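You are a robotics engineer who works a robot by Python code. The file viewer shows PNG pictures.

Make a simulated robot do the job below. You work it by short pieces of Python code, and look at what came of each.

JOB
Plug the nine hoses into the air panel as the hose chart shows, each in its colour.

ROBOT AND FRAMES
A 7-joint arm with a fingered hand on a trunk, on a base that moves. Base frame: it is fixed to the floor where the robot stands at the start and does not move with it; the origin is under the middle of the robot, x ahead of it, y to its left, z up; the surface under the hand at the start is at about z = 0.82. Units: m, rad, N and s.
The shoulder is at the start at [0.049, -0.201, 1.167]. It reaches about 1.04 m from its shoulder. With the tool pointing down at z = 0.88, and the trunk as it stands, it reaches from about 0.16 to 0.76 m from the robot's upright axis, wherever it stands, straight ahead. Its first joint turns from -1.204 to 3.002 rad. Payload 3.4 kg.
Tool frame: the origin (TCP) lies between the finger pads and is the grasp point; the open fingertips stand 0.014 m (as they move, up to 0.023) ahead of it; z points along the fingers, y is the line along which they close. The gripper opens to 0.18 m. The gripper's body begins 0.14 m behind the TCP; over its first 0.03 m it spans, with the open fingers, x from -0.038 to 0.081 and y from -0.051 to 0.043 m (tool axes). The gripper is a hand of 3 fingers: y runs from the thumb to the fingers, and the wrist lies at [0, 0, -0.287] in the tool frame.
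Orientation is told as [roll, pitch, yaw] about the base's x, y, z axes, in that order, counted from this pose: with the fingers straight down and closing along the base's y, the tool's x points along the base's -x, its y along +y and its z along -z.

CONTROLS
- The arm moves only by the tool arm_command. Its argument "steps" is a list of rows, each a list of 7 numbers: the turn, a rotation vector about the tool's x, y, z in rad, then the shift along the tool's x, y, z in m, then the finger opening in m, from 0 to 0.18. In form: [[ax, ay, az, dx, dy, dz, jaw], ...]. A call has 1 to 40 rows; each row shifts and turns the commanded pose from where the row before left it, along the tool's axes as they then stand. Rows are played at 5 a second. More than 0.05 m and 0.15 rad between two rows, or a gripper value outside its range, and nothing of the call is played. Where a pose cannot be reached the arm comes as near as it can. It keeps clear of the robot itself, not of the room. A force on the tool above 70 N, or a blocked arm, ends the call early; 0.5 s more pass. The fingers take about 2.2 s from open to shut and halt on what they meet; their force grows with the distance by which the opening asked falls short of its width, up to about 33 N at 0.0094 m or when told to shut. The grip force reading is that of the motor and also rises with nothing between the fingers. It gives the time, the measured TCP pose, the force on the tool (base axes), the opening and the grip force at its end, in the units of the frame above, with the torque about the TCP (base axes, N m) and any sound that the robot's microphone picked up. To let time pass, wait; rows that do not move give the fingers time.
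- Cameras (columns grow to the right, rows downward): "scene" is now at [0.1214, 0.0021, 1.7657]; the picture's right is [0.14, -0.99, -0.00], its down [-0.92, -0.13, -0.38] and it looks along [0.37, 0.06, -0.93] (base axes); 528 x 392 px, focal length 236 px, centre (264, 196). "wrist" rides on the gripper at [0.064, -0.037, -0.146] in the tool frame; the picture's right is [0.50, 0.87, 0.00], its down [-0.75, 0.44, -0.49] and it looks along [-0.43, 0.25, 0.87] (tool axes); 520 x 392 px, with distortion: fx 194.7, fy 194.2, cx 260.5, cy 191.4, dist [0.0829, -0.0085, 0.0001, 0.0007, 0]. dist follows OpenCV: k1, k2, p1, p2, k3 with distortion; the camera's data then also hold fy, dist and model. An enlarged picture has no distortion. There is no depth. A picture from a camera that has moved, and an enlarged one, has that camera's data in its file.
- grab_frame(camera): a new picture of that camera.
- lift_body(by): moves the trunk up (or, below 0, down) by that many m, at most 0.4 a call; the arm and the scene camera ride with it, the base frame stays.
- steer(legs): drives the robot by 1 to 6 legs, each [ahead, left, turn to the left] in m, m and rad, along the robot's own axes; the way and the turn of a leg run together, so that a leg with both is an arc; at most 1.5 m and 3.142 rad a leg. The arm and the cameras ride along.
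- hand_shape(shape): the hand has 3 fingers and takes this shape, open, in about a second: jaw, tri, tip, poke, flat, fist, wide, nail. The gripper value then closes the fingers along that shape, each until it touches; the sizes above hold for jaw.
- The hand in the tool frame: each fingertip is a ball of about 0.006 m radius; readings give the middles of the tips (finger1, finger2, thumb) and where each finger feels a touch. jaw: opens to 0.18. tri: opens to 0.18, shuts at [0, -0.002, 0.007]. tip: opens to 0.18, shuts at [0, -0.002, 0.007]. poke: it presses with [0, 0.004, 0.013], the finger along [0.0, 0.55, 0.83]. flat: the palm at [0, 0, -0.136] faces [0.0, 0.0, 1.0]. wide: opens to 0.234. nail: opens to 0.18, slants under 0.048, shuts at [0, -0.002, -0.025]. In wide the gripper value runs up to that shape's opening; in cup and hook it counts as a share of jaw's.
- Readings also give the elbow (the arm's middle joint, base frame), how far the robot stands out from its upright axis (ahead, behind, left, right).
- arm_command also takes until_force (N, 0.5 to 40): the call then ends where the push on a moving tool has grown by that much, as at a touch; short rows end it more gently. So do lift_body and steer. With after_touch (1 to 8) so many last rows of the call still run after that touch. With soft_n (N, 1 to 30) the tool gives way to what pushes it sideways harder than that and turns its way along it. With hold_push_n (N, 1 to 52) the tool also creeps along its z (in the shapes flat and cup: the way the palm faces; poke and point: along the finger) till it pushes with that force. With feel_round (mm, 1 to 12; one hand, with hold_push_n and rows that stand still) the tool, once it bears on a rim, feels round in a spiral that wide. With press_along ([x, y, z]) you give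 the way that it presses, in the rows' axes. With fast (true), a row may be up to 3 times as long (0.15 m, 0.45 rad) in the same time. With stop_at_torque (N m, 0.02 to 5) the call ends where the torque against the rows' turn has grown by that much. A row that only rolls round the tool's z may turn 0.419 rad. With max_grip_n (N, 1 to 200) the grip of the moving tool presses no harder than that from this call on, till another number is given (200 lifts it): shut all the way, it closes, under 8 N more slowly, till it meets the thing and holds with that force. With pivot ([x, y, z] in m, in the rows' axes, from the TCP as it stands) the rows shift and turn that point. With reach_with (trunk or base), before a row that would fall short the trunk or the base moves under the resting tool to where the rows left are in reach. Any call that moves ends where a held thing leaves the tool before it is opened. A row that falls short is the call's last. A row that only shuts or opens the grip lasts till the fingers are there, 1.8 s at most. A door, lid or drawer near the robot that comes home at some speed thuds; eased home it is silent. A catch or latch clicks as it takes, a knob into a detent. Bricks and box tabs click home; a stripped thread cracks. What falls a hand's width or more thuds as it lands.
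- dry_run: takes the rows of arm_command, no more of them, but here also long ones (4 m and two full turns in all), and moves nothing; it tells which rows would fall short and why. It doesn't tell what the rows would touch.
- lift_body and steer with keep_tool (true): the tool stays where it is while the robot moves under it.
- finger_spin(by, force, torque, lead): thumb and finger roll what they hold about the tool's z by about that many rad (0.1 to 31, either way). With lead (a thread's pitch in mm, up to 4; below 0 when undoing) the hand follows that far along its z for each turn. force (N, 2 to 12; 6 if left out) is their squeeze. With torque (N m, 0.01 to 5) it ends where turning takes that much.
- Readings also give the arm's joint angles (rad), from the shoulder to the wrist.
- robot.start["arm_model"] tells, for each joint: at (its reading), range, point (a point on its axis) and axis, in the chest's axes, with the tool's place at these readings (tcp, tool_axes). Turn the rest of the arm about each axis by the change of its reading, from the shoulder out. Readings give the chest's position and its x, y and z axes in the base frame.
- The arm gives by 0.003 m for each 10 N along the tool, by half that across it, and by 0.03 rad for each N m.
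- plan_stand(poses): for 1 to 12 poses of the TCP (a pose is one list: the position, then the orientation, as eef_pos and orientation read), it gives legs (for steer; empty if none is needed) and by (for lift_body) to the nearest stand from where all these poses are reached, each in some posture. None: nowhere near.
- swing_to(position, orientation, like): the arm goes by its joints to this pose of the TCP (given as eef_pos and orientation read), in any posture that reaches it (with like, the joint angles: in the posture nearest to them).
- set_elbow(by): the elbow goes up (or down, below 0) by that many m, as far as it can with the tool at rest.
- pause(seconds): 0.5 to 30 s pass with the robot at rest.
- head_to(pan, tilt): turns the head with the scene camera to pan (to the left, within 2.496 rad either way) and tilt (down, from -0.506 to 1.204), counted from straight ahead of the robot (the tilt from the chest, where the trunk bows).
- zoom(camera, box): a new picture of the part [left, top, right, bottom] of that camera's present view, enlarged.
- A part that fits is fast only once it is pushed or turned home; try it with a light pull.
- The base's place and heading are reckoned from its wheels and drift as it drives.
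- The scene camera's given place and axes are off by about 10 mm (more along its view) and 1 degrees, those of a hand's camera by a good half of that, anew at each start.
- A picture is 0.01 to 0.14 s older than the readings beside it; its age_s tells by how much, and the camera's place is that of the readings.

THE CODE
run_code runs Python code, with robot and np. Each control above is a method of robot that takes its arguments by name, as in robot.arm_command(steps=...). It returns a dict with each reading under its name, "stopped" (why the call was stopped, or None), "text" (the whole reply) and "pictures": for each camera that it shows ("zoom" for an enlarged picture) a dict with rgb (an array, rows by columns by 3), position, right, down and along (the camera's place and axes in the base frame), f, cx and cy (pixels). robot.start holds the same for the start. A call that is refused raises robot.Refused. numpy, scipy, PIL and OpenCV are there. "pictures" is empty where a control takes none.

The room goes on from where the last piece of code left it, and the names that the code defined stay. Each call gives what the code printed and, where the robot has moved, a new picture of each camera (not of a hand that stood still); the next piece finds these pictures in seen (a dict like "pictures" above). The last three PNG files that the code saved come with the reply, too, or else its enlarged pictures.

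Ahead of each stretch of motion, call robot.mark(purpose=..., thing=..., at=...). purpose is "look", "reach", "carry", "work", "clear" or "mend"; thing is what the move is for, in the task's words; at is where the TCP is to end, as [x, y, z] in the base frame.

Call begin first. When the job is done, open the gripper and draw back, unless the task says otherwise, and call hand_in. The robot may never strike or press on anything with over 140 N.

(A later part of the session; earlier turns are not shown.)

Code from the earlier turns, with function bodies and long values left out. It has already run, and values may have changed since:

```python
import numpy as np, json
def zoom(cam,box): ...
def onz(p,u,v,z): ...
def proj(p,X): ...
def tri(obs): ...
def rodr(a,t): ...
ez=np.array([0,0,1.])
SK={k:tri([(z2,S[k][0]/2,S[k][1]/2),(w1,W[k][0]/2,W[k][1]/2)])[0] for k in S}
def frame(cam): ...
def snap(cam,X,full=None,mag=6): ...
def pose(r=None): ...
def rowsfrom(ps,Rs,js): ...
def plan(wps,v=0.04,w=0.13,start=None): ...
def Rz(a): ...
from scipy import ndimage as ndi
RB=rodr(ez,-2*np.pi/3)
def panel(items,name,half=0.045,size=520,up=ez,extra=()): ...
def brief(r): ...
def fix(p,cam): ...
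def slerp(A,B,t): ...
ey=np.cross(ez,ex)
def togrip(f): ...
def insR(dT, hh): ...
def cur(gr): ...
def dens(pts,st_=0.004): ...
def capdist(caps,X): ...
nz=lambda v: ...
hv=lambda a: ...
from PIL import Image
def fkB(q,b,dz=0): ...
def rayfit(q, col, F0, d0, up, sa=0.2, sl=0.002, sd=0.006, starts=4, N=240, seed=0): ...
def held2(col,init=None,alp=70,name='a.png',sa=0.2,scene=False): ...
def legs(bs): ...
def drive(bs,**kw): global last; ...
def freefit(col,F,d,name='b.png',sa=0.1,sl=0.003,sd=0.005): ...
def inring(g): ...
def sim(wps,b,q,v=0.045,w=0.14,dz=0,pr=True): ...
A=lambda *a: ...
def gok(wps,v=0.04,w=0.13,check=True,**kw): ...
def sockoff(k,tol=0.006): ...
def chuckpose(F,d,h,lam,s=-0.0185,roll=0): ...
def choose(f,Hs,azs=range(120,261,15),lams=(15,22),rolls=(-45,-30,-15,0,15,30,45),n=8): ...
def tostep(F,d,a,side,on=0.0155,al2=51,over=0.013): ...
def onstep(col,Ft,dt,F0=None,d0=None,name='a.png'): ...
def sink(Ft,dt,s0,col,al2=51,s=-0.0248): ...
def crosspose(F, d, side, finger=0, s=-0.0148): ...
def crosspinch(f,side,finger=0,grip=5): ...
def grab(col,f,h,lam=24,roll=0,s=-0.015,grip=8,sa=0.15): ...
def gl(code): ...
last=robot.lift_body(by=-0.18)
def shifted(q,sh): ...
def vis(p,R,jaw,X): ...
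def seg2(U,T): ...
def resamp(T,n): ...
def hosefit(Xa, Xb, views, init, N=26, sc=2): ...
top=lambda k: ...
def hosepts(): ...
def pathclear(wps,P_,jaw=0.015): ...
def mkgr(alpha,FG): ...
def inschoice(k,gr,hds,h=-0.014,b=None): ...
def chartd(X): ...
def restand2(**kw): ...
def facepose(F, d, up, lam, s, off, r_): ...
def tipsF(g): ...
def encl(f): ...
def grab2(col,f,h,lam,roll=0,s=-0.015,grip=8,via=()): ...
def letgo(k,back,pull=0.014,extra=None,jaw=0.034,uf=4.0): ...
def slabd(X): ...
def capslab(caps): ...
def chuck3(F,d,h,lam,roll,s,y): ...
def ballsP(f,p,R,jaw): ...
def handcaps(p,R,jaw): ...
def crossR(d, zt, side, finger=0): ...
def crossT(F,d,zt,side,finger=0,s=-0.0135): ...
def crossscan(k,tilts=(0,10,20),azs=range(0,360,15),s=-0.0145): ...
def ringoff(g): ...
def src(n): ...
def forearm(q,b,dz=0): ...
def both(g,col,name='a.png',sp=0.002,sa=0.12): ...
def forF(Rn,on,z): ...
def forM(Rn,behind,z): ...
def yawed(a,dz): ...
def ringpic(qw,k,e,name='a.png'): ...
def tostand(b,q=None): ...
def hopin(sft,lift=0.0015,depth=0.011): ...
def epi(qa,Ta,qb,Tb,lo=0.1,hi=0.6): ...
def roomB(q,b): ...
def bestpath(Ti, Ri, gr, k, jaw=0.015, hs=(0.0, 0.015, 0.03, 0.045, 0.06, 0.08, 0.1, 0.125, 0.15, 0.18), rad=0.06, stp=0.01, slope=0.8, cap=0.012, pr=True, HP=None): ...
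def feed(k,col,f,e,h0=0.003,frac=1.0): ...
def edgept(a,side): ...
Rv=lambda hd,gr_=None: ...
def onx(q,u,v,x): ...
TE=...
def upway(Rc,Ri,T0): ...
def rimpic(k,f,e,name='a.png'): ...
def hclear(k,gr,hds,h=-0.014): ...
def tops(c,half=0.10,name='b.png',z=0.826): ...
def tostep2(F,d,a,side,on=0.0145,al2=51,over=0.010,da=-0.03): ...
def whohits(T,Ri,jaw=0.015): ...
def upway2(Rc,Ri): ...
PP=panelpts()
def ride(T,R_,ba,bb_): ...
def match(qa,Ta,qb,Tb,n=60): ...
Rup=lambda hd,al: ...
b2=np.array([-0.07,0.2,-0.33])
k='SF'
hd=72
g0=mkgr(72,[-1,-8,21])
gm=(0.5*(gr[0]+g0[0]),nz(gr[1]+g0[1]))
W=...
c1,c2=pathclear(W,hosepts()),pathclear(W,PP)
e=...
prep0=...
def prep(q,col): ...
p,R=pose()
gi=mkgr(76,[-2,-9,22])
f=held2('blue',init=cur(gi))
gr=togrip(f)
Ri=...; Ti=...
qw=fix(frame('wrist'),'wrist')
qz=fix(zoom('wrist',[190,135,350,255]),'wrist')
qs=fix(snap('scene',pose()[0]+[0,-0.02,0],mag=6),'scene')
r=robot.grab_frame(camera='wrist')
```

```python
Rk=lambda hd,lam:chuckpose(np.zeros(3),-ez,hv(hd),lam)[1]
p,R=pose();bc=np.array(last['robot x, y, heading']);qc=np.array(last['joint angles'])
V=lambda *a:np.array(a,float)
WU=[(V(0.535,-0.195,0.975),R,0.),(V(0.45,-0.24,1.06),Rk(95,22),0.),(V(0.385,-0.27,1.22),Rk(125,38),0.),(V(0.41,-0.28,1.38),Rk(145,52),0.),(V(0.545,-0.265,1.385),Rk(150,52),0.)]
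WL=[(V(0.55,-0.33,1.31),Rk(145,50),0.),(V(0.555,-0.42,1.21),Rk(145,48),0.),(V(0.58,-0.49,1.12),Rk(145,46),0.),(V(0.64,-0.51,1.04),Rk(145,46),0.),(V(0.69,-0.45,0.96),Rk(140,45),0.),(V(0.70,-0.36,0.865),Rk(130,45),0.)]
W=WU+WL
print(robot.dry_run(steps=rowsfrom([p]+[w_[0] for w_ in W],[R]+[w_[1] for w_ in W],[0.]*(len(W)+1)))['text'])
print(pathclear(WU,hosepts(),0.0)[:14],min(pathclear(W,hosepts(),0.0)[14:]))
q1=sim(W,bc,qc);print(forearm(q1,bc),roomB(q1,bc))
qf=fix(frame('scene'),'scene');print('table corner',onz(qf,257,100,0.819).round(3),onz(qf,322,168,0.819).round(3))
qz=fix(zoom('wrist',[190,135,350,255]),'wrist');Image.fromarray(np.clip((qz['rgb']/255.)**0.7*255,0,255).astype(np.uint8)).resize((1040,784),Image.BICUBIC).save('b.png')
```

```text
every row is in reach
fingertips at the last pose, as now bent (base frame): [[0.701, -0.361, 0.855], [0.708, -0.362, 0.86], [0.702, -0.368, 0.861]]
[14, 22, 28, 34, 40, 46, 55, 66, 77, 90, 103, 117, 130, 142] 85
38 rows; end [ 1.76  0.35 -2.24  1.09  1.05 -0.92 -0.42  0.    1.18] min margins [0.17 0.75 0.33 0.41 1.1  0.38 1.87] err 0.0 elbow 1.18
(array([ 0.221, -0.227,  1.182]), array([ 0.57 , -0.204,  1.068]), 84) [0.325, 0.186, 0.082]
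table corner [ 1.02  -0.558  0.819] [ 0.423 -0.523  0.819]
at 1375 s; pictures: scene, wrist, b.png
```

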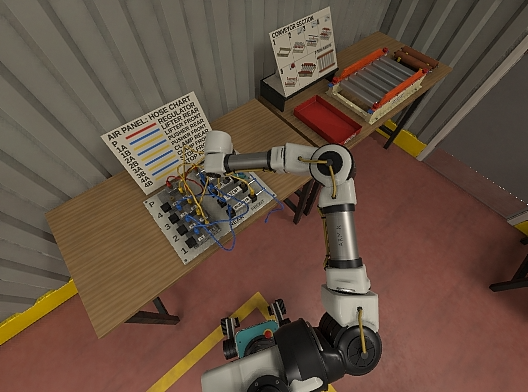

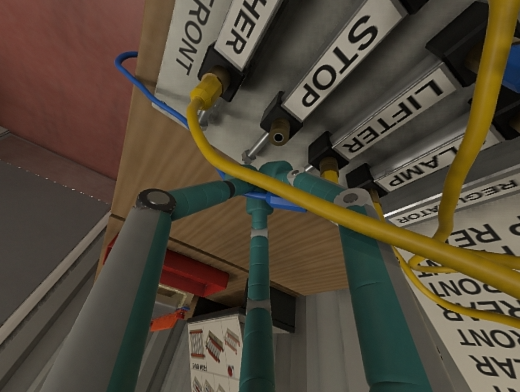

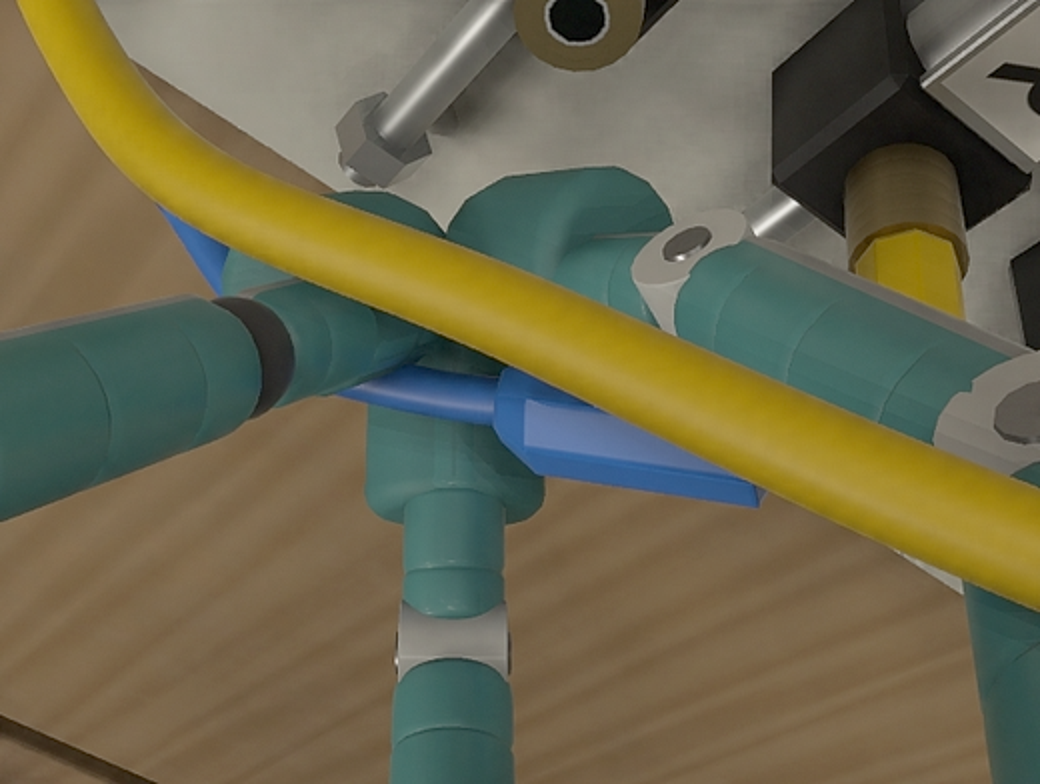

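```python
b3=np.array([0.04,-0.02,-0.1])
WU=[(V(0.538,-0.195,0.975),R,0.),(V(0.52,-0.24,1.075),Rk(58,8),0.)]
q1=sim(WU,bc,qc);print(robot.dry_run(steps=plan(WU,0.022,0.08))['text']);print(pathclear(WU,hosepts(),0.0))
L=legs([b3.tolist()])[0]
for t in np.linspace(0,1,5)[1:]:
    th=L[2]*t;dv=Rz(bc[2]+th/2)@np.array([L[0],L[1],0])*t*np.sin(th/2)/(th/2);b_=np.r_[bc[:2]+dv[:2],bc[2]+th];T_,R_,_=fkB(q1,b_);print(b_.round(2),T_.round(2),int(1000*capdist(handcaps(T_,R_,0),hosepts()).min()),forearm(q1,b_)[2])
for xe,lam in ((0.78,0),(0.80,0),(0.80,8)):
    Re_=rodr(ey,-np.radians(lam))@Rk(68,3);print(xe,lam,Re_[:,2].round(2),end=' ')
    q2=sim([(V(xe-0.03,-0.335,0.96),Re_,0.),(V(xe,-0.34,0.845),Re_,0.)],b3,q1)
```

```text
4 rows; end [ 2.19  0.39 -2.04  1.14  2.02 -1.67  0.33  0.    1.34] min margins [0.77 0.76 0.42 0.96 0.84 0.34 2.45] err 0.0 elbow 1.32
every row is in reach
fingertips at the last pose, as now bent (base frame): [[0.522, -0.235, 1.066], [0.523, -0.244, 1.067], [0.515, -0.241, 1.068]]
[14, 21, 28, 35, 47, 61, 76, 88, 99, 110, 120, 131]
[-0.05  0.15 -0.28] [ 0.57 -0.26  1.08] 164 297
[-0.02  0.09 -0.22] [ 0.62 -0.28  1.08] 193 308
[ 0.01  0.03 -0.16] [ 0.67 -0.3   1.08] 191 322
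[ 0.04 -0.02 -0.1 ] [ 0.72 -0.31  1.08] 197 339
0.78 0 [-0.02 -0.05 -1.  ] 6 rows; end [ 1.81  0.33 -2.07  0.89  1.93 -1.35  0.24  0.    1.21] min margins [0.83 0.74 0.49 0.85 0.86 0.4  2.67] err 0.0 elbow 1.21
0.8 0 [-0.02 -0.05 -1.  ] 6 rows; end [ 1.75  0.22 -2.03  0.63  1.94 -1.41  0.12  0.    1.18] min margins [0.84 0.63 0.52 0.6  0.86 0.39 2.7 ] err 0.0 elbow 1.18
0.8 8 [ 0.12 -0.04 -0.99] 6 rows; end [ 1.85  0.41 -2.09  1.06  1.85 -1.18  0.34  0.    1.22] min margins [0.82 0.82 0.47 1.02 0.88 0.45 2.6 ] err 0.0 elbow 1.22
at 1375 s; pictures: scene, wrist
```

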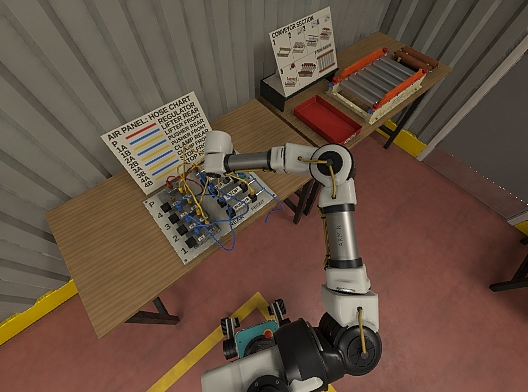

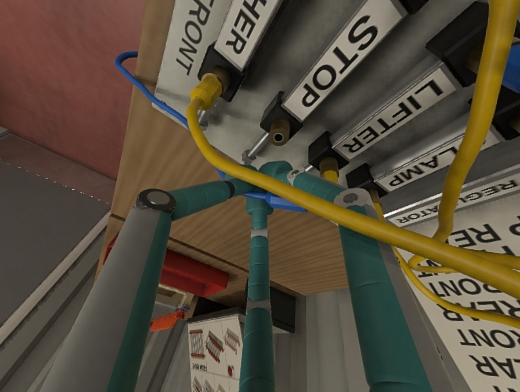

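```python
robot.mark(purpose='mend',thing='blue hose, back onto the table after its plug slipped',at=[0.80,-0.34,0.845])
r=gok(WU,v=0.02,w=0.07,check=False);brief(r)
def claw(name='b.png'):
    qz=fix(zoom('wrist',[170,120,370,270]),'wrist');Image.fromarray(np.clip((qz['rgb']/255.)**0.7*255,0,255).astype(np.uint8)).resize((1040,784),Image.BICUBIC).save(name)
claw()
qs=fix(zoom('scene',[225,140,345,230]),'scene');Image.fromarray(qs['rgb']).resize((1056,784),Image.BICUBIC).save('a.png')
```

```text
went 9 rows; err mm [-0.2 -0.1  2.6] deg [-0.1 -0.2 -0.3] F [-0.1, -0.1, -0.2] stop None q [2.197, 0.4, -2.033, 1.189, 2.018, -1.665, 0.354]
  p [0.5198, -0.2401, 1.0776] F [-0.1, -0.1, -0.2] T [0.02, -0.01, -0.01] w 0.0 g 7.4
  tipsG [[-0.8, -6.4, 7.4], [4.3, 0.9, 7.7], [-2.6, 1.4, 8.4]]
at 1378 s; pictures: scene, wrist, b.png, a.png
```

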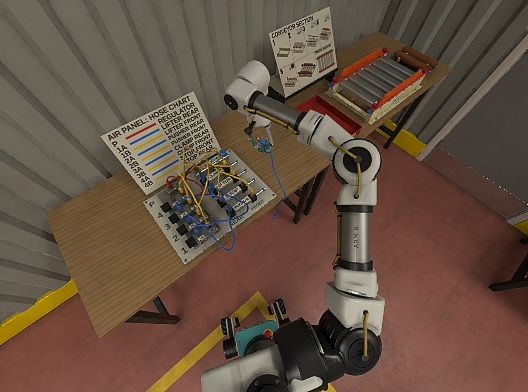

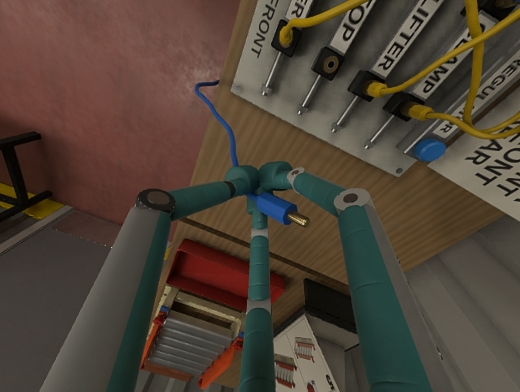

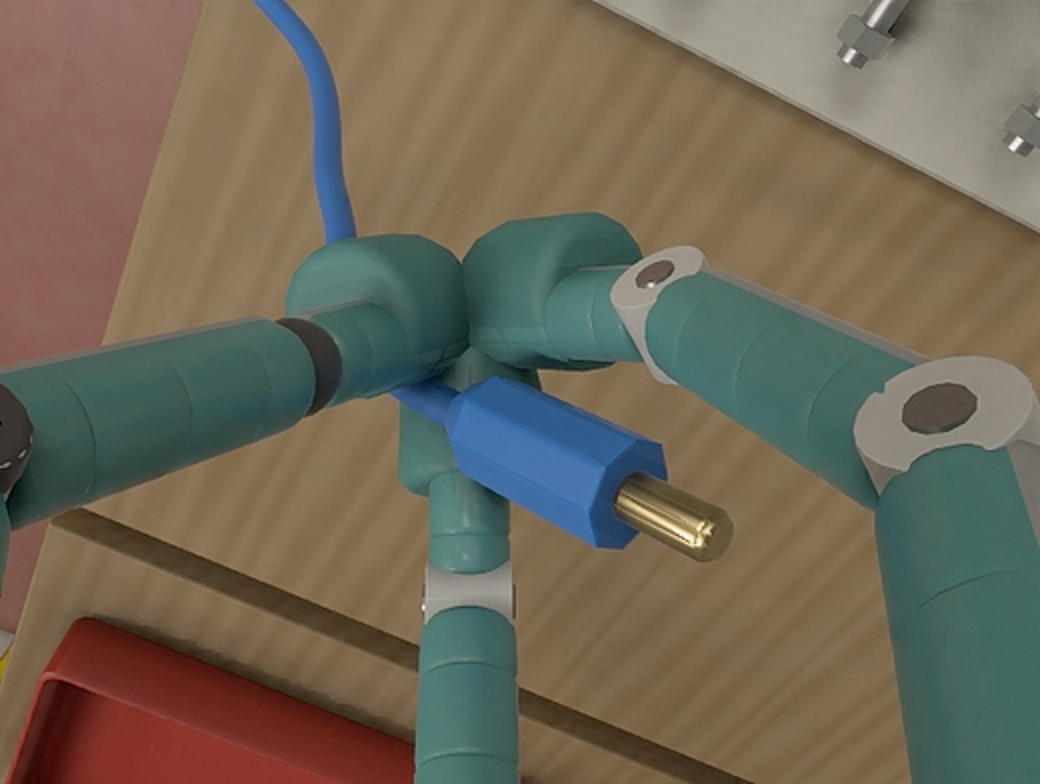

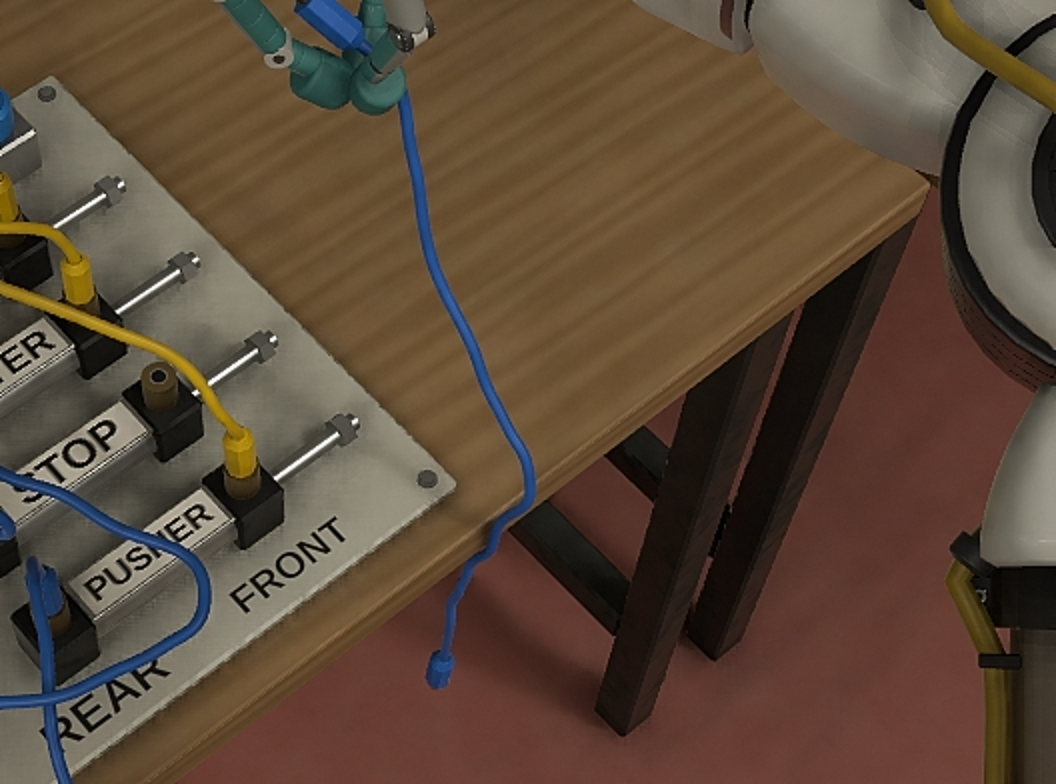

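```python
drive([b3.tolist()])
claw('b.png')
Re_=rodr(ey,-np.radians(3))@Rk(68,3)
r=gok([(V(0.775,-0.33,0.98),Re_,0.),(V(0.80,-0.335,0.885),Re_,0.)],v=0.022,w=0.07);brief(r)
claw('b.png')
def sview(name='a.png',c=(0.58,-0.32,0.8),w=85):
    qf=fix(frame('scene'),'scene');u=proj(qf,np.array(c));q=fix(zoom('scene',[u[0]-w,u[1]-0.74*w,u[0]+w,u[1]+0.74*w]),'scene');Image.fromarray(q['rgb']).resize((1056,784),Image.BICUBIC).save(name);return q
qs=sview(w=70)
```

```text
base [0.0108, 0.0269, -0.152] stopped in leg 1: the held thing left the tool; the commanded pose is now the measured one tcp [0.671, -0.2989, 1.0776] g 6.6 0.0
DRY would fall short: row 8, 9, 10, 12 (row 8: the arm is stretched; short by 0.01 m and 0.0 rad; the last pose is in reach with the trunk moved by -0.1 m; with reach_with the robot looks for a place from which the rows are in reach)
fingertips at the last pose, as now bent (base frame): [[0.802, -0.332, 0.876], [0.805, -0.339, 0.877], [0.796, -0.338, 0.878]]
Traceback (most recent call last):
  File "code542", line 4, in <module>
    r=gok([(V(0.775,-0.33,0.98),Re_,0.),(V(0.80,-0.335,0.885),Re_,0.)],v=0.022,w=0.07);brief(r)
  File "code217", line 3, in gok
    r=go(wps,v,w,check,**kw)
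  File "code13", line 39, in go
    if not dryok(d): print('DRY',d['text']);raise RuntimeError('dry run')
                                            ^^^^^^^^^^^^^^^^^^^^^^^^^^^^^
RuntimeError: dry run
at 1387 s; pictures: scene, wrist, b.png
```

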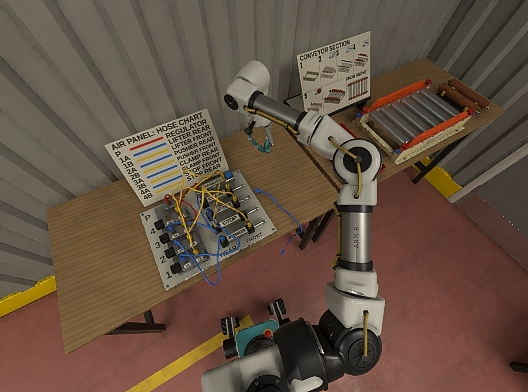

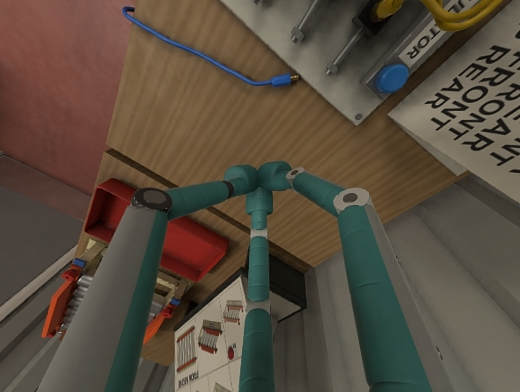

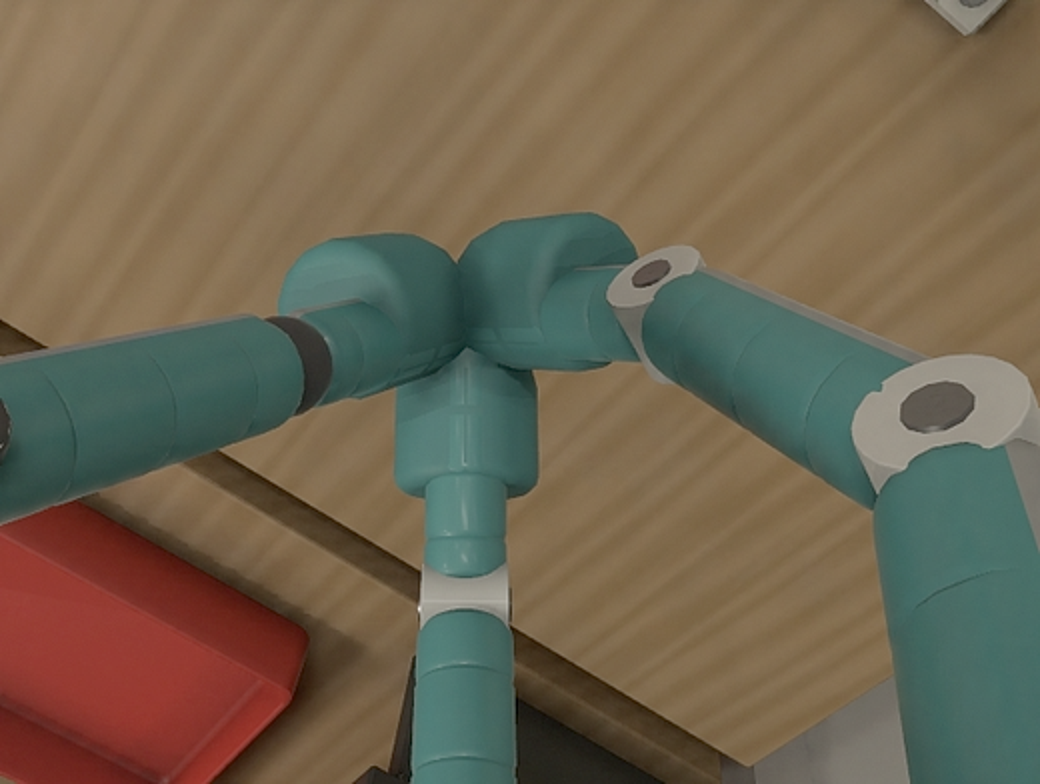

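```python
def sview(name='a.png',c=(0.58,-0.32,0.8),w=85):
    qf=fix(frame('scene'),'scene');u=proj(qf,np.array(c));q=fix(zoom('scene',[u[0]-w,u[1]-0.74*w,u[0]+w,u[1]+0.74*w]),'scene');Image.fromarray(q['rgb']).resize((1056,784),Image.BICUBIC).save(name);return q
sh=restand2(cams=('scene',))
qs=sview(c=(0.5,-0.27,0.78),w=62)
qw=fix(frame('wrist'),'wrist');Image.fromarray(qw['rgb']).resize((1040,784),Image.BICUBIC).save('b.png')
```

```text
scene 4A [0.6 2.8] 0.82 | 
rms mm 0.053 max 0.38 cal [[ 1.8 -4.3  5.7  6.5  3.7  3.4]
 [ 0.5  1.2  2.5 -3.9  9.7 -6.6]] sd wrist [0.3 0.3 0.6 0.5 0.5 0.7] stands [[  6.   -8.5 -10.7]
 [  5.7  -5.8  -6.1]
 [  5.1  -5.5  -6.4]
 [  5.3  -5.4  -6.3]
 [  6.1  -6.5  -8.2]
 [  1.3  -8.3  -9.7]
 [ -2.1  -5.4  -5.8]
 [ -0.4  -6.3  -3.1]
 [  2.2  -7.6  -4.9]
 [ -0.   -5.7  -9.2]
 [ -2.2  -3.6  -4.8]
 [ -0.1   2.8   4. ]
 [ -0.2  -1.1  -0.3]
 [  0.1  -1.9  -0.2]
 [  1.   -0.8   0.9]
 [  0.3   0.3   1.2]
 [  1.9  -0.3   4.7]
 [  1.2  -0.7   3.8]
 [ -0.3  -0.9   2. ]
 [  1.9  -1.2   4. ]
 [  2.4  -3.    2.7]
 [  2.2   0.7   9.1]
 [  0.9   2.2   2.5]
 [ -0.8   2.8   2.3]
 [  1.7   8.    4.9]
 [  0.7   3.    3.9]
 [ -0.1   2.2   6.3]
 [ -0.8  -2.7  -0.1]] sd sock [0.98 1.46 0.52]
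panel shift mm [0.7 2.7] deg 0.01 1
at 1392 s; pictures: a.png, b.png
```

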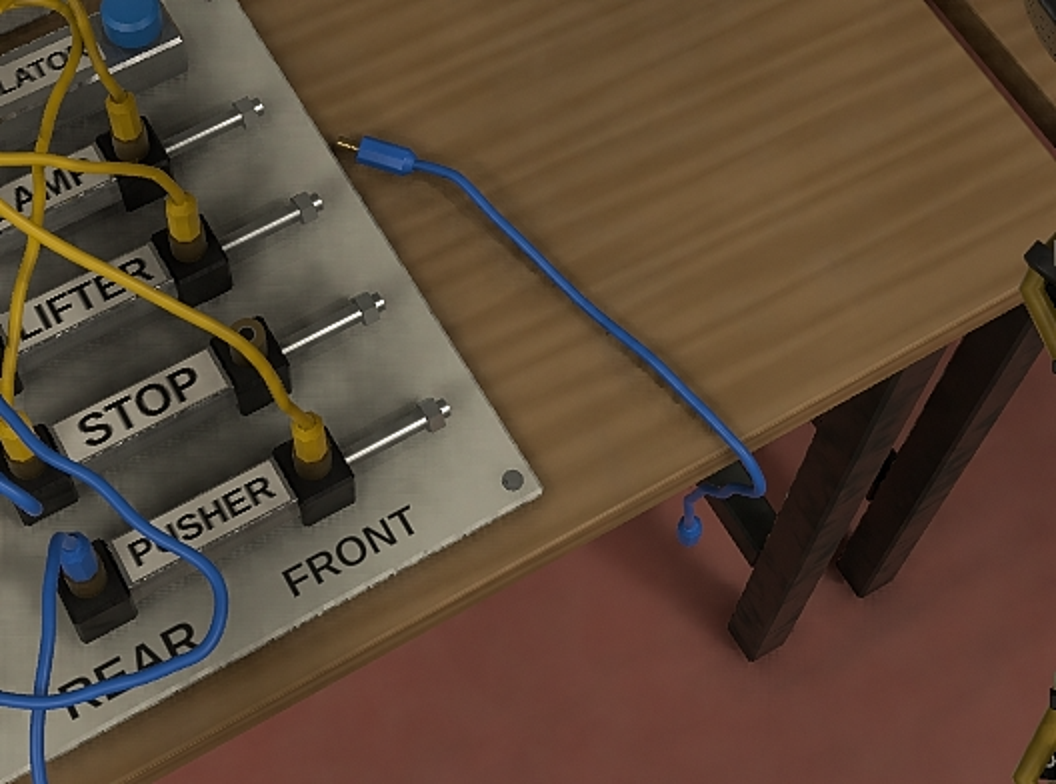

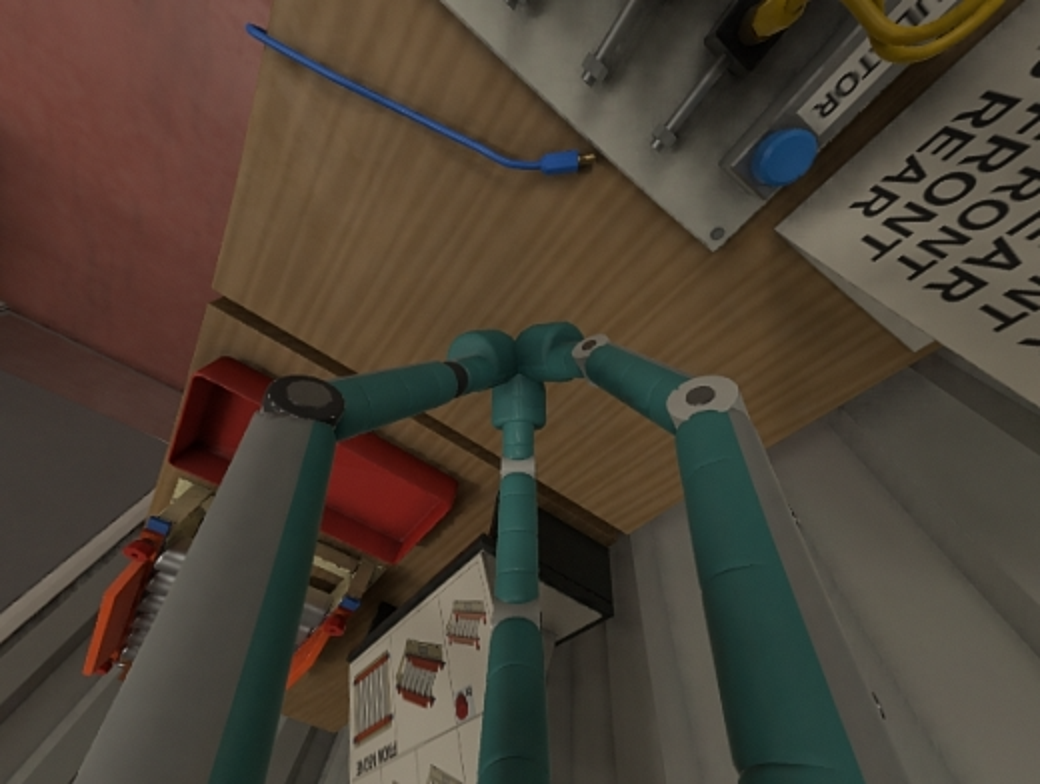

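```python
for z in (0.66,0.62,0.58,0.54): print(z,onz(qs,689/2,530/2,z).round(3))
print(onz(qs,745/2,455/2,0.823).round(3),onz(qs,362/2,150/2,0.827).round(3))
qsH=qs;bc=np.array(last['robot x, y, heading']);qc=np.array(last['joint angles'])
pl,Rl,_=fkB(qc,b2);print(pl)
Rg=Rk(172,30)
ext=[(V(0.40,-0.29,1.0),slerp(Rl,Rg,0.55),0.04),(V(0.32,-0.32,0.87),Rg,0.042),(V(0.31,-0.33,0.72),Rg,0.042)]
q1=sim(ext,b2,qc);pc,Rc=chuckpose(V(0.45,-0.37,0.56),-ez,hv(172),33);q2=sim([(pc,Rc,None)],b2,q1);print(roomB(q2,b2))
```

```text
0.66 [ 0.425 -0.344  0.66 ]
0.62 [ 0.436 -0.356  0.62 ]
0.58 [ 0.446 -0.367  0.58 ]
0.54 [ 0.457 -0.379  0.54 ]
[ 0.405 -0.343  0.823] [ 0.65  -0.243  0.827]
[ 0.51971141 -0.23120857  1.07072607]
19 rows; end [ 1.91  1.41 -2.57  2.15  0.55 -0.59 -0.98  0.    1.16] min margins [0.62 0.87 0.   0.14 0.89 0.38 1.69] err 0.0 elbow 1.16
5 rows; end [ 1.38  0.95 -2.28  1.43  0.27 -0.23 -0.55  0.    1.08] min margins [1.15 1.27 0.02 0.5  2.42 1.51 2.17] err 0.0 elbow 1.08
[0.367, 0.033, -0.028]
at 1392 s; pictures: none, as the robot has not moved
```

```python
robot.mark(purpose='mend',thing='blue hose plug, hanging',at=[0.44,-0.365,0.6])
drive([b2.tolist()]);sh=restand2(cams=('scene',));qsH=shifted(qsH,sh)
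p,R=pose();ext=[(V(0.40,-0.29,1.0),slerp(R,Rg,0.55),0.04),(V(0.325,-0.32,0.87),Rg,0.042),(V(0.325,-0.335,0.72),Rg,0.042)]
print(min(pathclear(ext,hosepts(),0.04)),min(pathclear(ext,TE,0.042)))
r=gok(ext,v=0.045,w=0.14)
qs=sview(c=(0.45,-0.34,0.72),w=50)
qw=fix(frame('wrist'),'wrist');Image.fromarray(np.clip((qw['rgb']/255.)**0.7*255,0,255).astype(np.uint8)).resize((1040,784),Image.BICUBIC).save('b.png')
```

```text
base [-0.0672, 0.1983, -0.335] None tcp [0.5243, -0.2384, 1.0776] g 7.3 0.0
scene 4A [ 0.3 -0.9] 0.83 | 
rms mm 0.053 max 0.38 cal [[ 1.8 -4.3  5.7  6.5  3.7  3.4]
 [ 0.5  1.2  2.5 -3.9  9.7 -6.6]] sd wrist [0.3 0.3 0.6 0.5 0.5 0.7] stands [[  5.7  -7.6 -10.5]
 [  5.4  -4.9  -5.9]
 [  4.8  -4.6  -6.1]
 [  5.   -4.6  -6.1]
 [  5.8  -5.6  -7.9]
 [  1.   -7.5  -9.4]
 [ -2.4  -4.5  -5.5]
 [ -0.7  -5.4  -2.9]
 [  1.9  -6.7  -4.6]
 [ -0.3  -4.9  -9. ]
 [ -2.5  -2.7  -4.5]
 [ -0.4   3.6   4.2]
 [ -0.5  -0.2  -0.1]
 [ -0.2  -1.    0. ]
 [  0.7   0.1   1.2]
 [  0.    1.1   1.4]
 [  1.6   0.6   4.9]
 [  0.9   0.2   4.1]
 [ -0.6  -0.1   2.2]
 [  1.6  -0.3   4.2]
 [  2.1  -2.1   3. ]
 [  1.9   1.6   9.3]
 [  0.6   3.    2.7]
 [ -1.1   3.7   2.6]
 [  1.4   8.9   5.1]
 [  0.4   3.8   4.1]
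 [ -0.4   3.1   6.6]
 [ -1.1  -1.9   0.1]
 [ -0.4   1.    0.3]] sd sock [1.02 1.45 0.52]
panel shift mm [ 0.3 -0.9] deg -0.01 1
117 38
went 19 rows; err mm [ 1.1  0.5 -2.1] deg [-0.1 -0.  -0.2] F [-0.3, 0.1, 0.3] stop None q [1.688, 1.417, -2.278, 2.15, 0.611, -0.653, -1.061]
at 1399 s; pictures: scene, wrist, a.png, b.png
```

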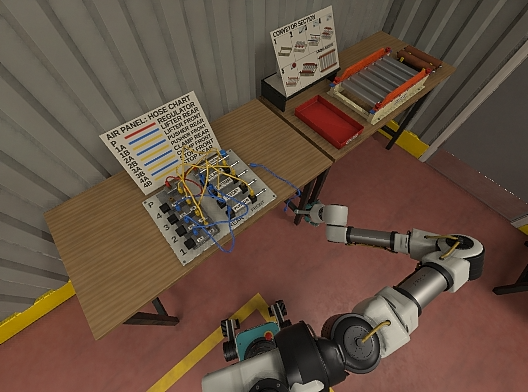

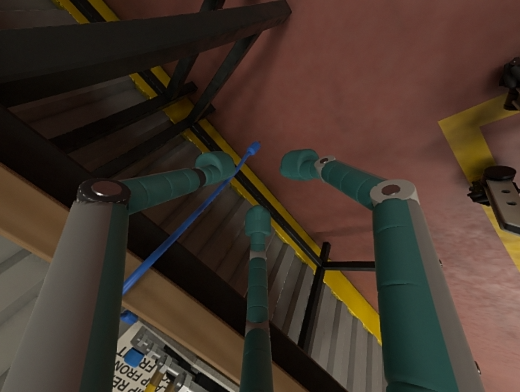

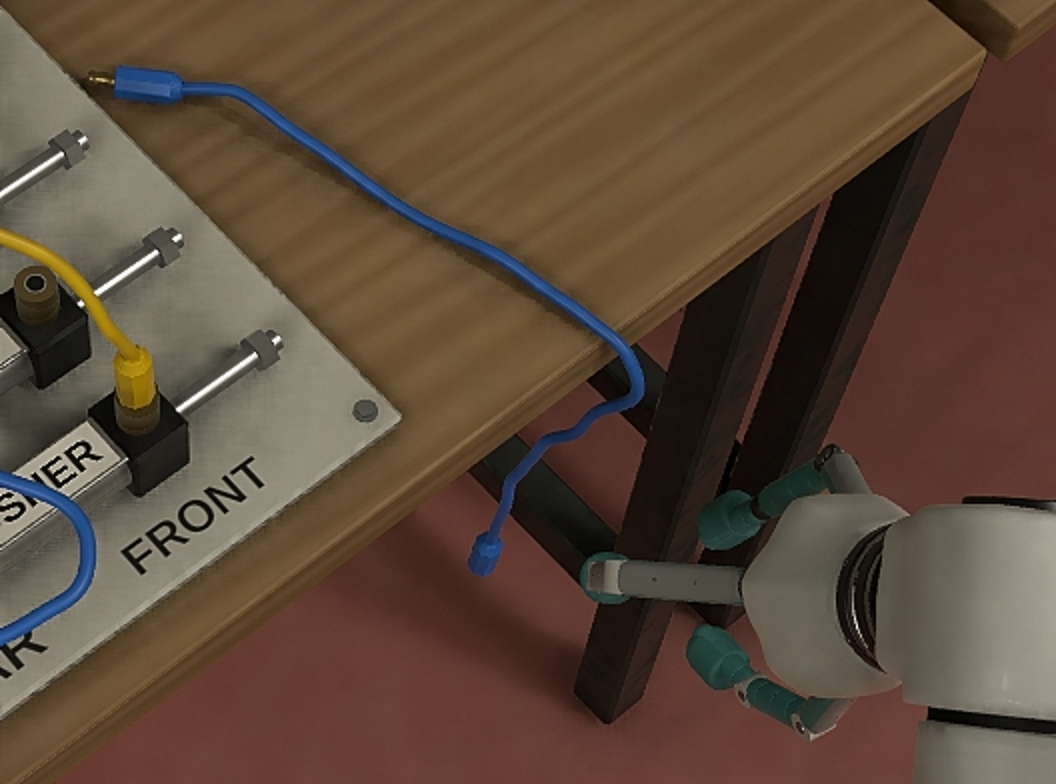

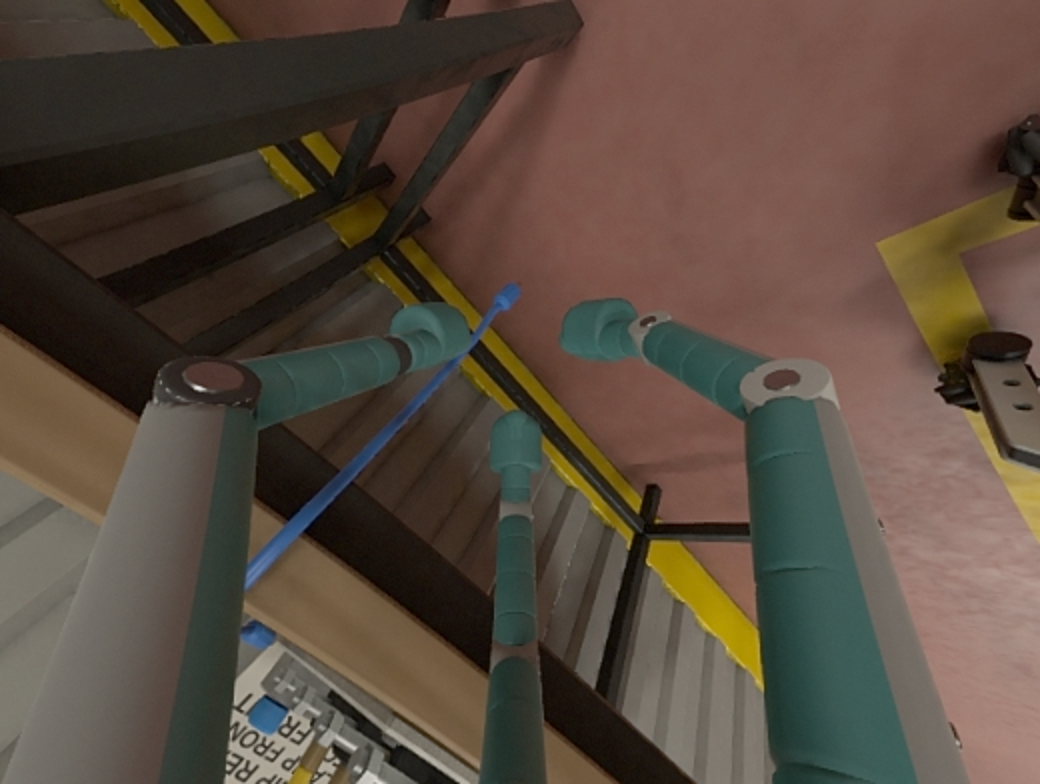

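```python
X,res=tri([(qs,485/2,553/2),(qw,508/2,296/2)]);print(X,res)
qz=fix(snap('wrist',X,mag=5),'wrist');qz2=fix(snap('scene',X),'scene');up=-(pose()[1]@RB.T)[:,1]
c=qz['position'];g=rayfit(qz,'blue',c+(X-0.013*ez-c)/0.975,-ez,up,sa=0.25,sl=0.003,sd=0.004);gq=g;g=(c+0.975*(g[0]-c),g[1],g[2]);print(g)
panel([(qz,[gq],gq[0]-0.012*g[1]),(qz2,[g],g[0]-0.012*g[1])],'b.png',half=0.03,up=up)
EE=epi(qw,[(497,310),(480,332),(450,370),(420,402),(380,443),(330,492),(290,535),(255,575)],qs,[(490,535),(505,505),(515,475),(545,442),(575,432),(600,410),(635,395),(632,355),(600,325)],0.1,0.5);print(EE)
Hs=dens(np.array([e_[0] for e_ in EE if e_]),0.003)
TE=np.vstack([np.c_[0.39-0.06*np.linspace(-0.58,0,100),np.linspace(-0.58,0,100),np.full(100,z)] for z in (0.82,0.79)]+[np.c_[0.415-0.06*np.linspace(-0.58,0,100),np.linspace(-0.58,0,100),np.full(100,0.74)]])
out=choose(g,Hs,azs=(160,175,190),lams=(31,),rolls=(-15,0,15),n=4)
AZ,LAM,RO=175,31,0
pc,Rc=chuckpose(g[0],g[1],hv(AZ),LAM,-0.017,RO);RG=Rc@RB.T;pre=pc-0.022*RG[:,1]-0.016*RG[:,2];print(pre)
W0=[(pre+[-0.055,0.006,0.05],Rc,0.042),(pre,Rc,0.042)]
print(min(pathclear(W0,Hs,0.042)),min(pathclear(W0+[(pc,Rc,None)],TE,0.042)))
k='SF';hd=68;gS=mkgr(71,[-1.5,-6.5,24.5]);RiS=insR(gS[1],hv(hd+180));TiS=SK[k]+[0,0,0.004]-RiS@(gS[0]+0.0145*gS[1])
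def upway3(Rc): return [(V(0.35,-0.35,0.63),Rc,None),(V(0.315,-0.34,0.84),slerp(Rc,Rv(90),0.15),None),(V(0.28,-0.31,1.08),slerp(Rc,Rv(90),0.7),None),(V(0.25,-0.28,1.29),Rv(80),None)]
def inway(Ri,Ti,R): return [(V(0.30,-0.26,1.12),slerp(R,Ri,0.6),None),(V(0.44,-0.23,1.02),Ri,None),(Ti+[-0.015,-0.05,0.04],Ri,None),(Ti+[0,-0.006,0.007],Ri,None)]
p,R=pose();W=W0+[(pc,Rc,None)]+upway3(Rc)+inway(RiS,TiS,Rv(80))
print(robot.dry_run(steps=rowsfrom([p]+[w_[0] for w_ in W],[R]+[w_[1] for w_ in W],[0.02]*(len(W)+1)))['text'])
qc=np.array(last['joint angles']);bc=np.array(last['robot x, y, heading']);q1=sim(W[:3],bc,qc);P_=fkB(q1,bc)[2];print('arm-table',capdist([(P_[5],pc-0.18*Rc[:,2],0.052),(P_[3],P_[5],0.055)],TE).min());q2=sim(W[3:],bc,q1)
print(whohits(TiS,RiS),whohits(TiS-[0,0,0.018],RiS))
```

```text
[ 0.45162768 -0.33372782  0.54741632] [np.float64(0.00022260216541791187), np.float64(0.00022260216541792105)]
scores [30.6, 30.6, 30.6, 30.6] ang [0.  0.  0.  0.1] (array([ 0.45525628, -0.3323481 ,  0.53302447]), array([ 0.06600353,  0.03517229, -0.9971993 ]), np.float64(0.7205569747750765))
[[[0.45, -0.333, 0.572]], [[0.445, -0.332, 0.608]], [[0.44, -0.332, 0.658]], [[0.432, -0.334, 0.697]], [[0.413, -0.341, 0.741]], [[0.398, -0.346, 0.777]], [[0.395, -0.347, 0.798]], [[0.398, -0.346, 0.814]]]
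[[ 17.  175.   31.    0.   16.9  -9.    0.5   4.9  -0.6]
 [ 16.6 190.   31.    0.   16.2 -10.    0.4   6.9  -0.9]
 [ 16.2 175.   31.  -15.   15.4  -9.    0.4 -10.1  -0.8]
 [ 16.1 190.   31.  -15.   15.8 -10.    0.4  -8.1  -1.1]]
[ 0.42205842 -0.33037554  0.55571892]
17 43
every row is in reach
fingertips at the last pose, as now bent (base frame): [[0.561, -0.118, 0.918], [0.568, -0.164, 0.931], [0.524, -0.146, 0.931]]
6 rows; end [ 1.21  0.93 -2.11  1.39  0.14 -0.2  -0.52  0.    1.04] min margins [1.39 1.21 0.27 0.47 2.43 1.48 2.1 ] err 0.0 elbow 1.04
arm-table 0.043287102712598745
37 rows; end [ 2.06  0.14 -2.19  1.25  1.95 -1.49  0.45  0.    1.3 ] min margins [0.06 0.54 0.12 0.04 0.73 0.   1.92] err 0.0 elbow 1.06
['2B:0 f2.2 z0.982'] ['2B:-5 f2.2 z0.980']
at 1399 s; pictures: scene, wrist, b.png
```

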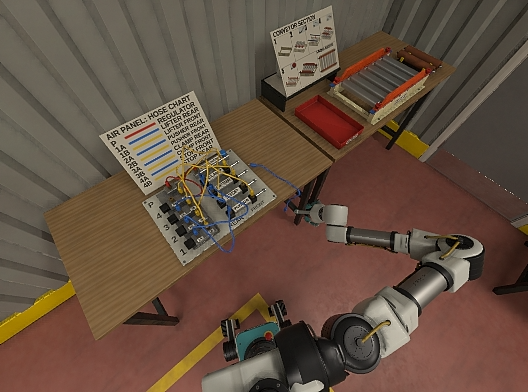

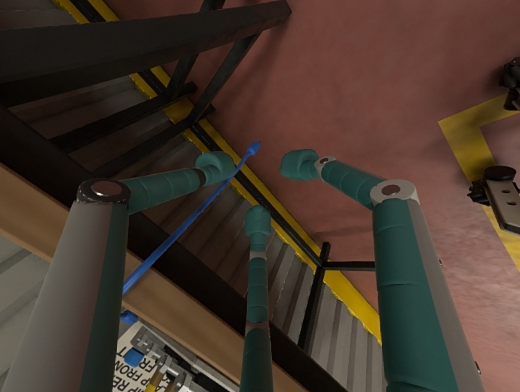

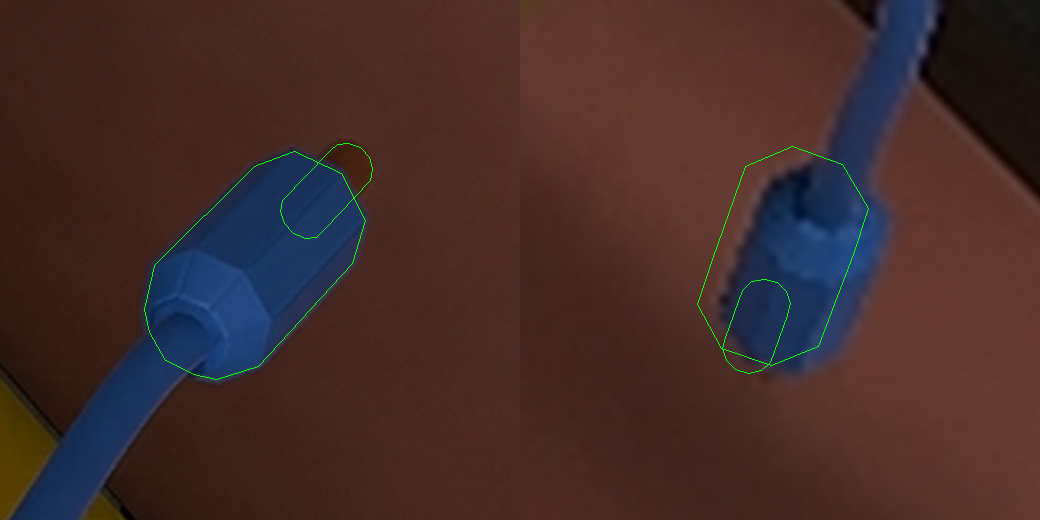

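```python
LAM=28
pc,Rc=chuckpose(g[0],g[1],hv(AZ),LAM,-0.017,RO);RG=Rc@RB.T;pre=pc-0.022*RG[:,1]-0.016*RG[:,2]
W0=[(pre+[-0.055,0.0,0.05],Rc,0.042),(pre,Rc,0.042)];print(min(pathclear(W0,Hs,0.042)),min(pathclear(W0+[(pc,Rc,None)],TE,0.042)))
robot.mark(purpose='reach',thing='blue hose plug, hanging',at=pc.tolist())
r=gok(W0,v=0.03,w=0.1)
g=freefit('blue',g[0],g[1],sa=0.1,sl=0.005,sd=0.006);inring(g)
```

```text
16 33
went 7 rows; err mm [ 1.  -2.4  1.9] deg [0.  0.2 0.6] F [-0.6, 0.4, 0.1] stop None q [1.229, 1.014, -2.07, 1.559, 0.351, -0.319, -0.764]
scores [32.0, 32.0, 32.0] ang [0.  0.  0.1] F [ 0.4512 -0.3322  0.5371] d [ 0.08  0.03 -1.  ] moved [-4.   0.2  4.1]
axis in tip plane [ 2.5 25.4] s -30.0 [-0.   -0.46  0.89]
at 1401 s; pictures: scene, wrist, b.png
```

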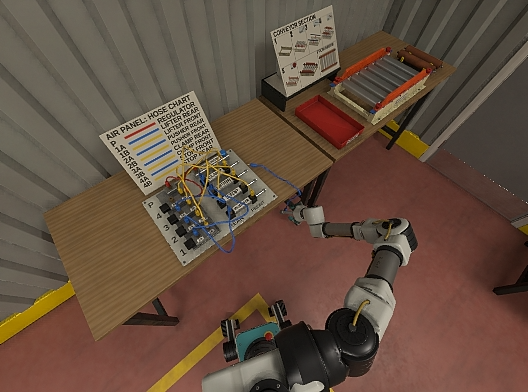

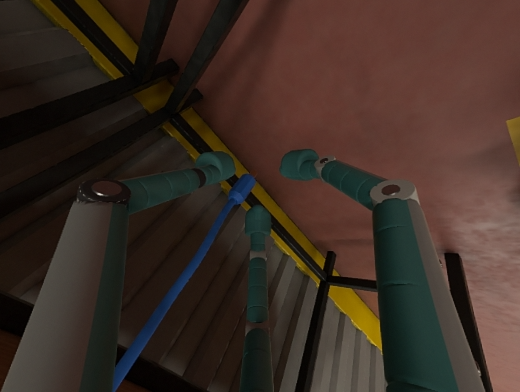

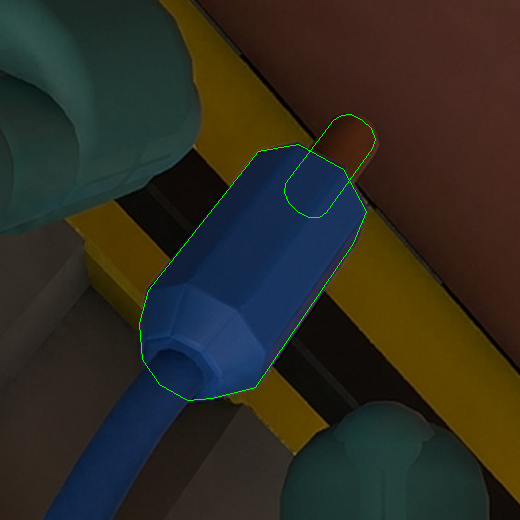

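```python
f=grab2('blue',g,hv(AZ),LAM,roll=RO,s=-0.017,grip=7)
if f is not None: gr=togrip(f)
```

```text
went 2 rows; err mm [ 0.5  1.9 -0.8] deg [ 0.2 -0.  -0.1] F [0.0, -0.5, 1.0] stop None q [1.251, 0.967, -2.087, 1.511, 0.393, -0.304, -0.784]
scores [28.1, 28.1, 28.1] ang [0.  0.1 0.1] F [ 0.4499 -0.3334  0.5378] d [ 0.07  0.03 -1.  ] moved [-1.3 -1.2  0.7]
axis in tip plane [-3.2 -0.3] s -15.2 [ 0.   -0.47  0.88]
went 1 rows; err mm [-0.8 -2.5  0.3] deg [ 0.2  0.1 -0.1] F [0.0, -0.7, 0.2] stop None q [1.253, 0.972, -2.091, 1.51, 0.396, -0.297, -0.789]
scores [33.8, 33.8, 33.8] ang [0.  0.1 0. ] F [ 0.4504 -0.3326  0.5376] d [ 0.08  0.04 -1.  ] moved [0.1 0.8 0.4]
axis in tip plane [3.4 1.8] s -17.6 [ 0.   -0.47  0.88]
went 1 rows; err mm [-1.3  1.6 -0.4] deg [-0.4 -0.  -0.1] F [0.7, 0.9, -0.1] stop None q [1.262, 0.969, -2.1, 1.51, 0.41, -0.288, -0.792]
scores [36.7, 36.5, 36.2] ang [0.  0.1 0.1] F [ 0.4487 -0.3317  0.5395] d [ 0.07  0.04 -1.  ] moved [-1.8  0.9  2. ]
axis in tip plane [-0.7  1.5] s -16.0 [-0.01 -0.47  0.88]
  p [0.4433, -0.3314, 0.5596] F [-1.8, -0.1, 0.0] T [-0.01, 0.03, 0.03] w 0.0122 g 6.1
  tipsG [[1.7, -12.6, 6.9], [11.7, 6.5, 6.8], [-9.6, 5.6, 7.6]]
  > mean force: [0.3, 0.25, -0.08]
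  touchG [[-0.4, -8.1, 8.5], [8.4, 4.6, 5.8], [-6.8, 2.6, 5.8]]
scores [20.2, 20.0, 11.3, 6.2] ang [0.  0.1 0.2 0.2] k 0.977 | tilt 13.3 G: F [ 0.1 -4.8 20.8] alpha 71.3 side -1.5 ball dist [12.  12.8 11.6] ball s [-10.7 -17.2 -15.6]
at 1405 s; pictures: scene, wrist, b.png, a.png
```

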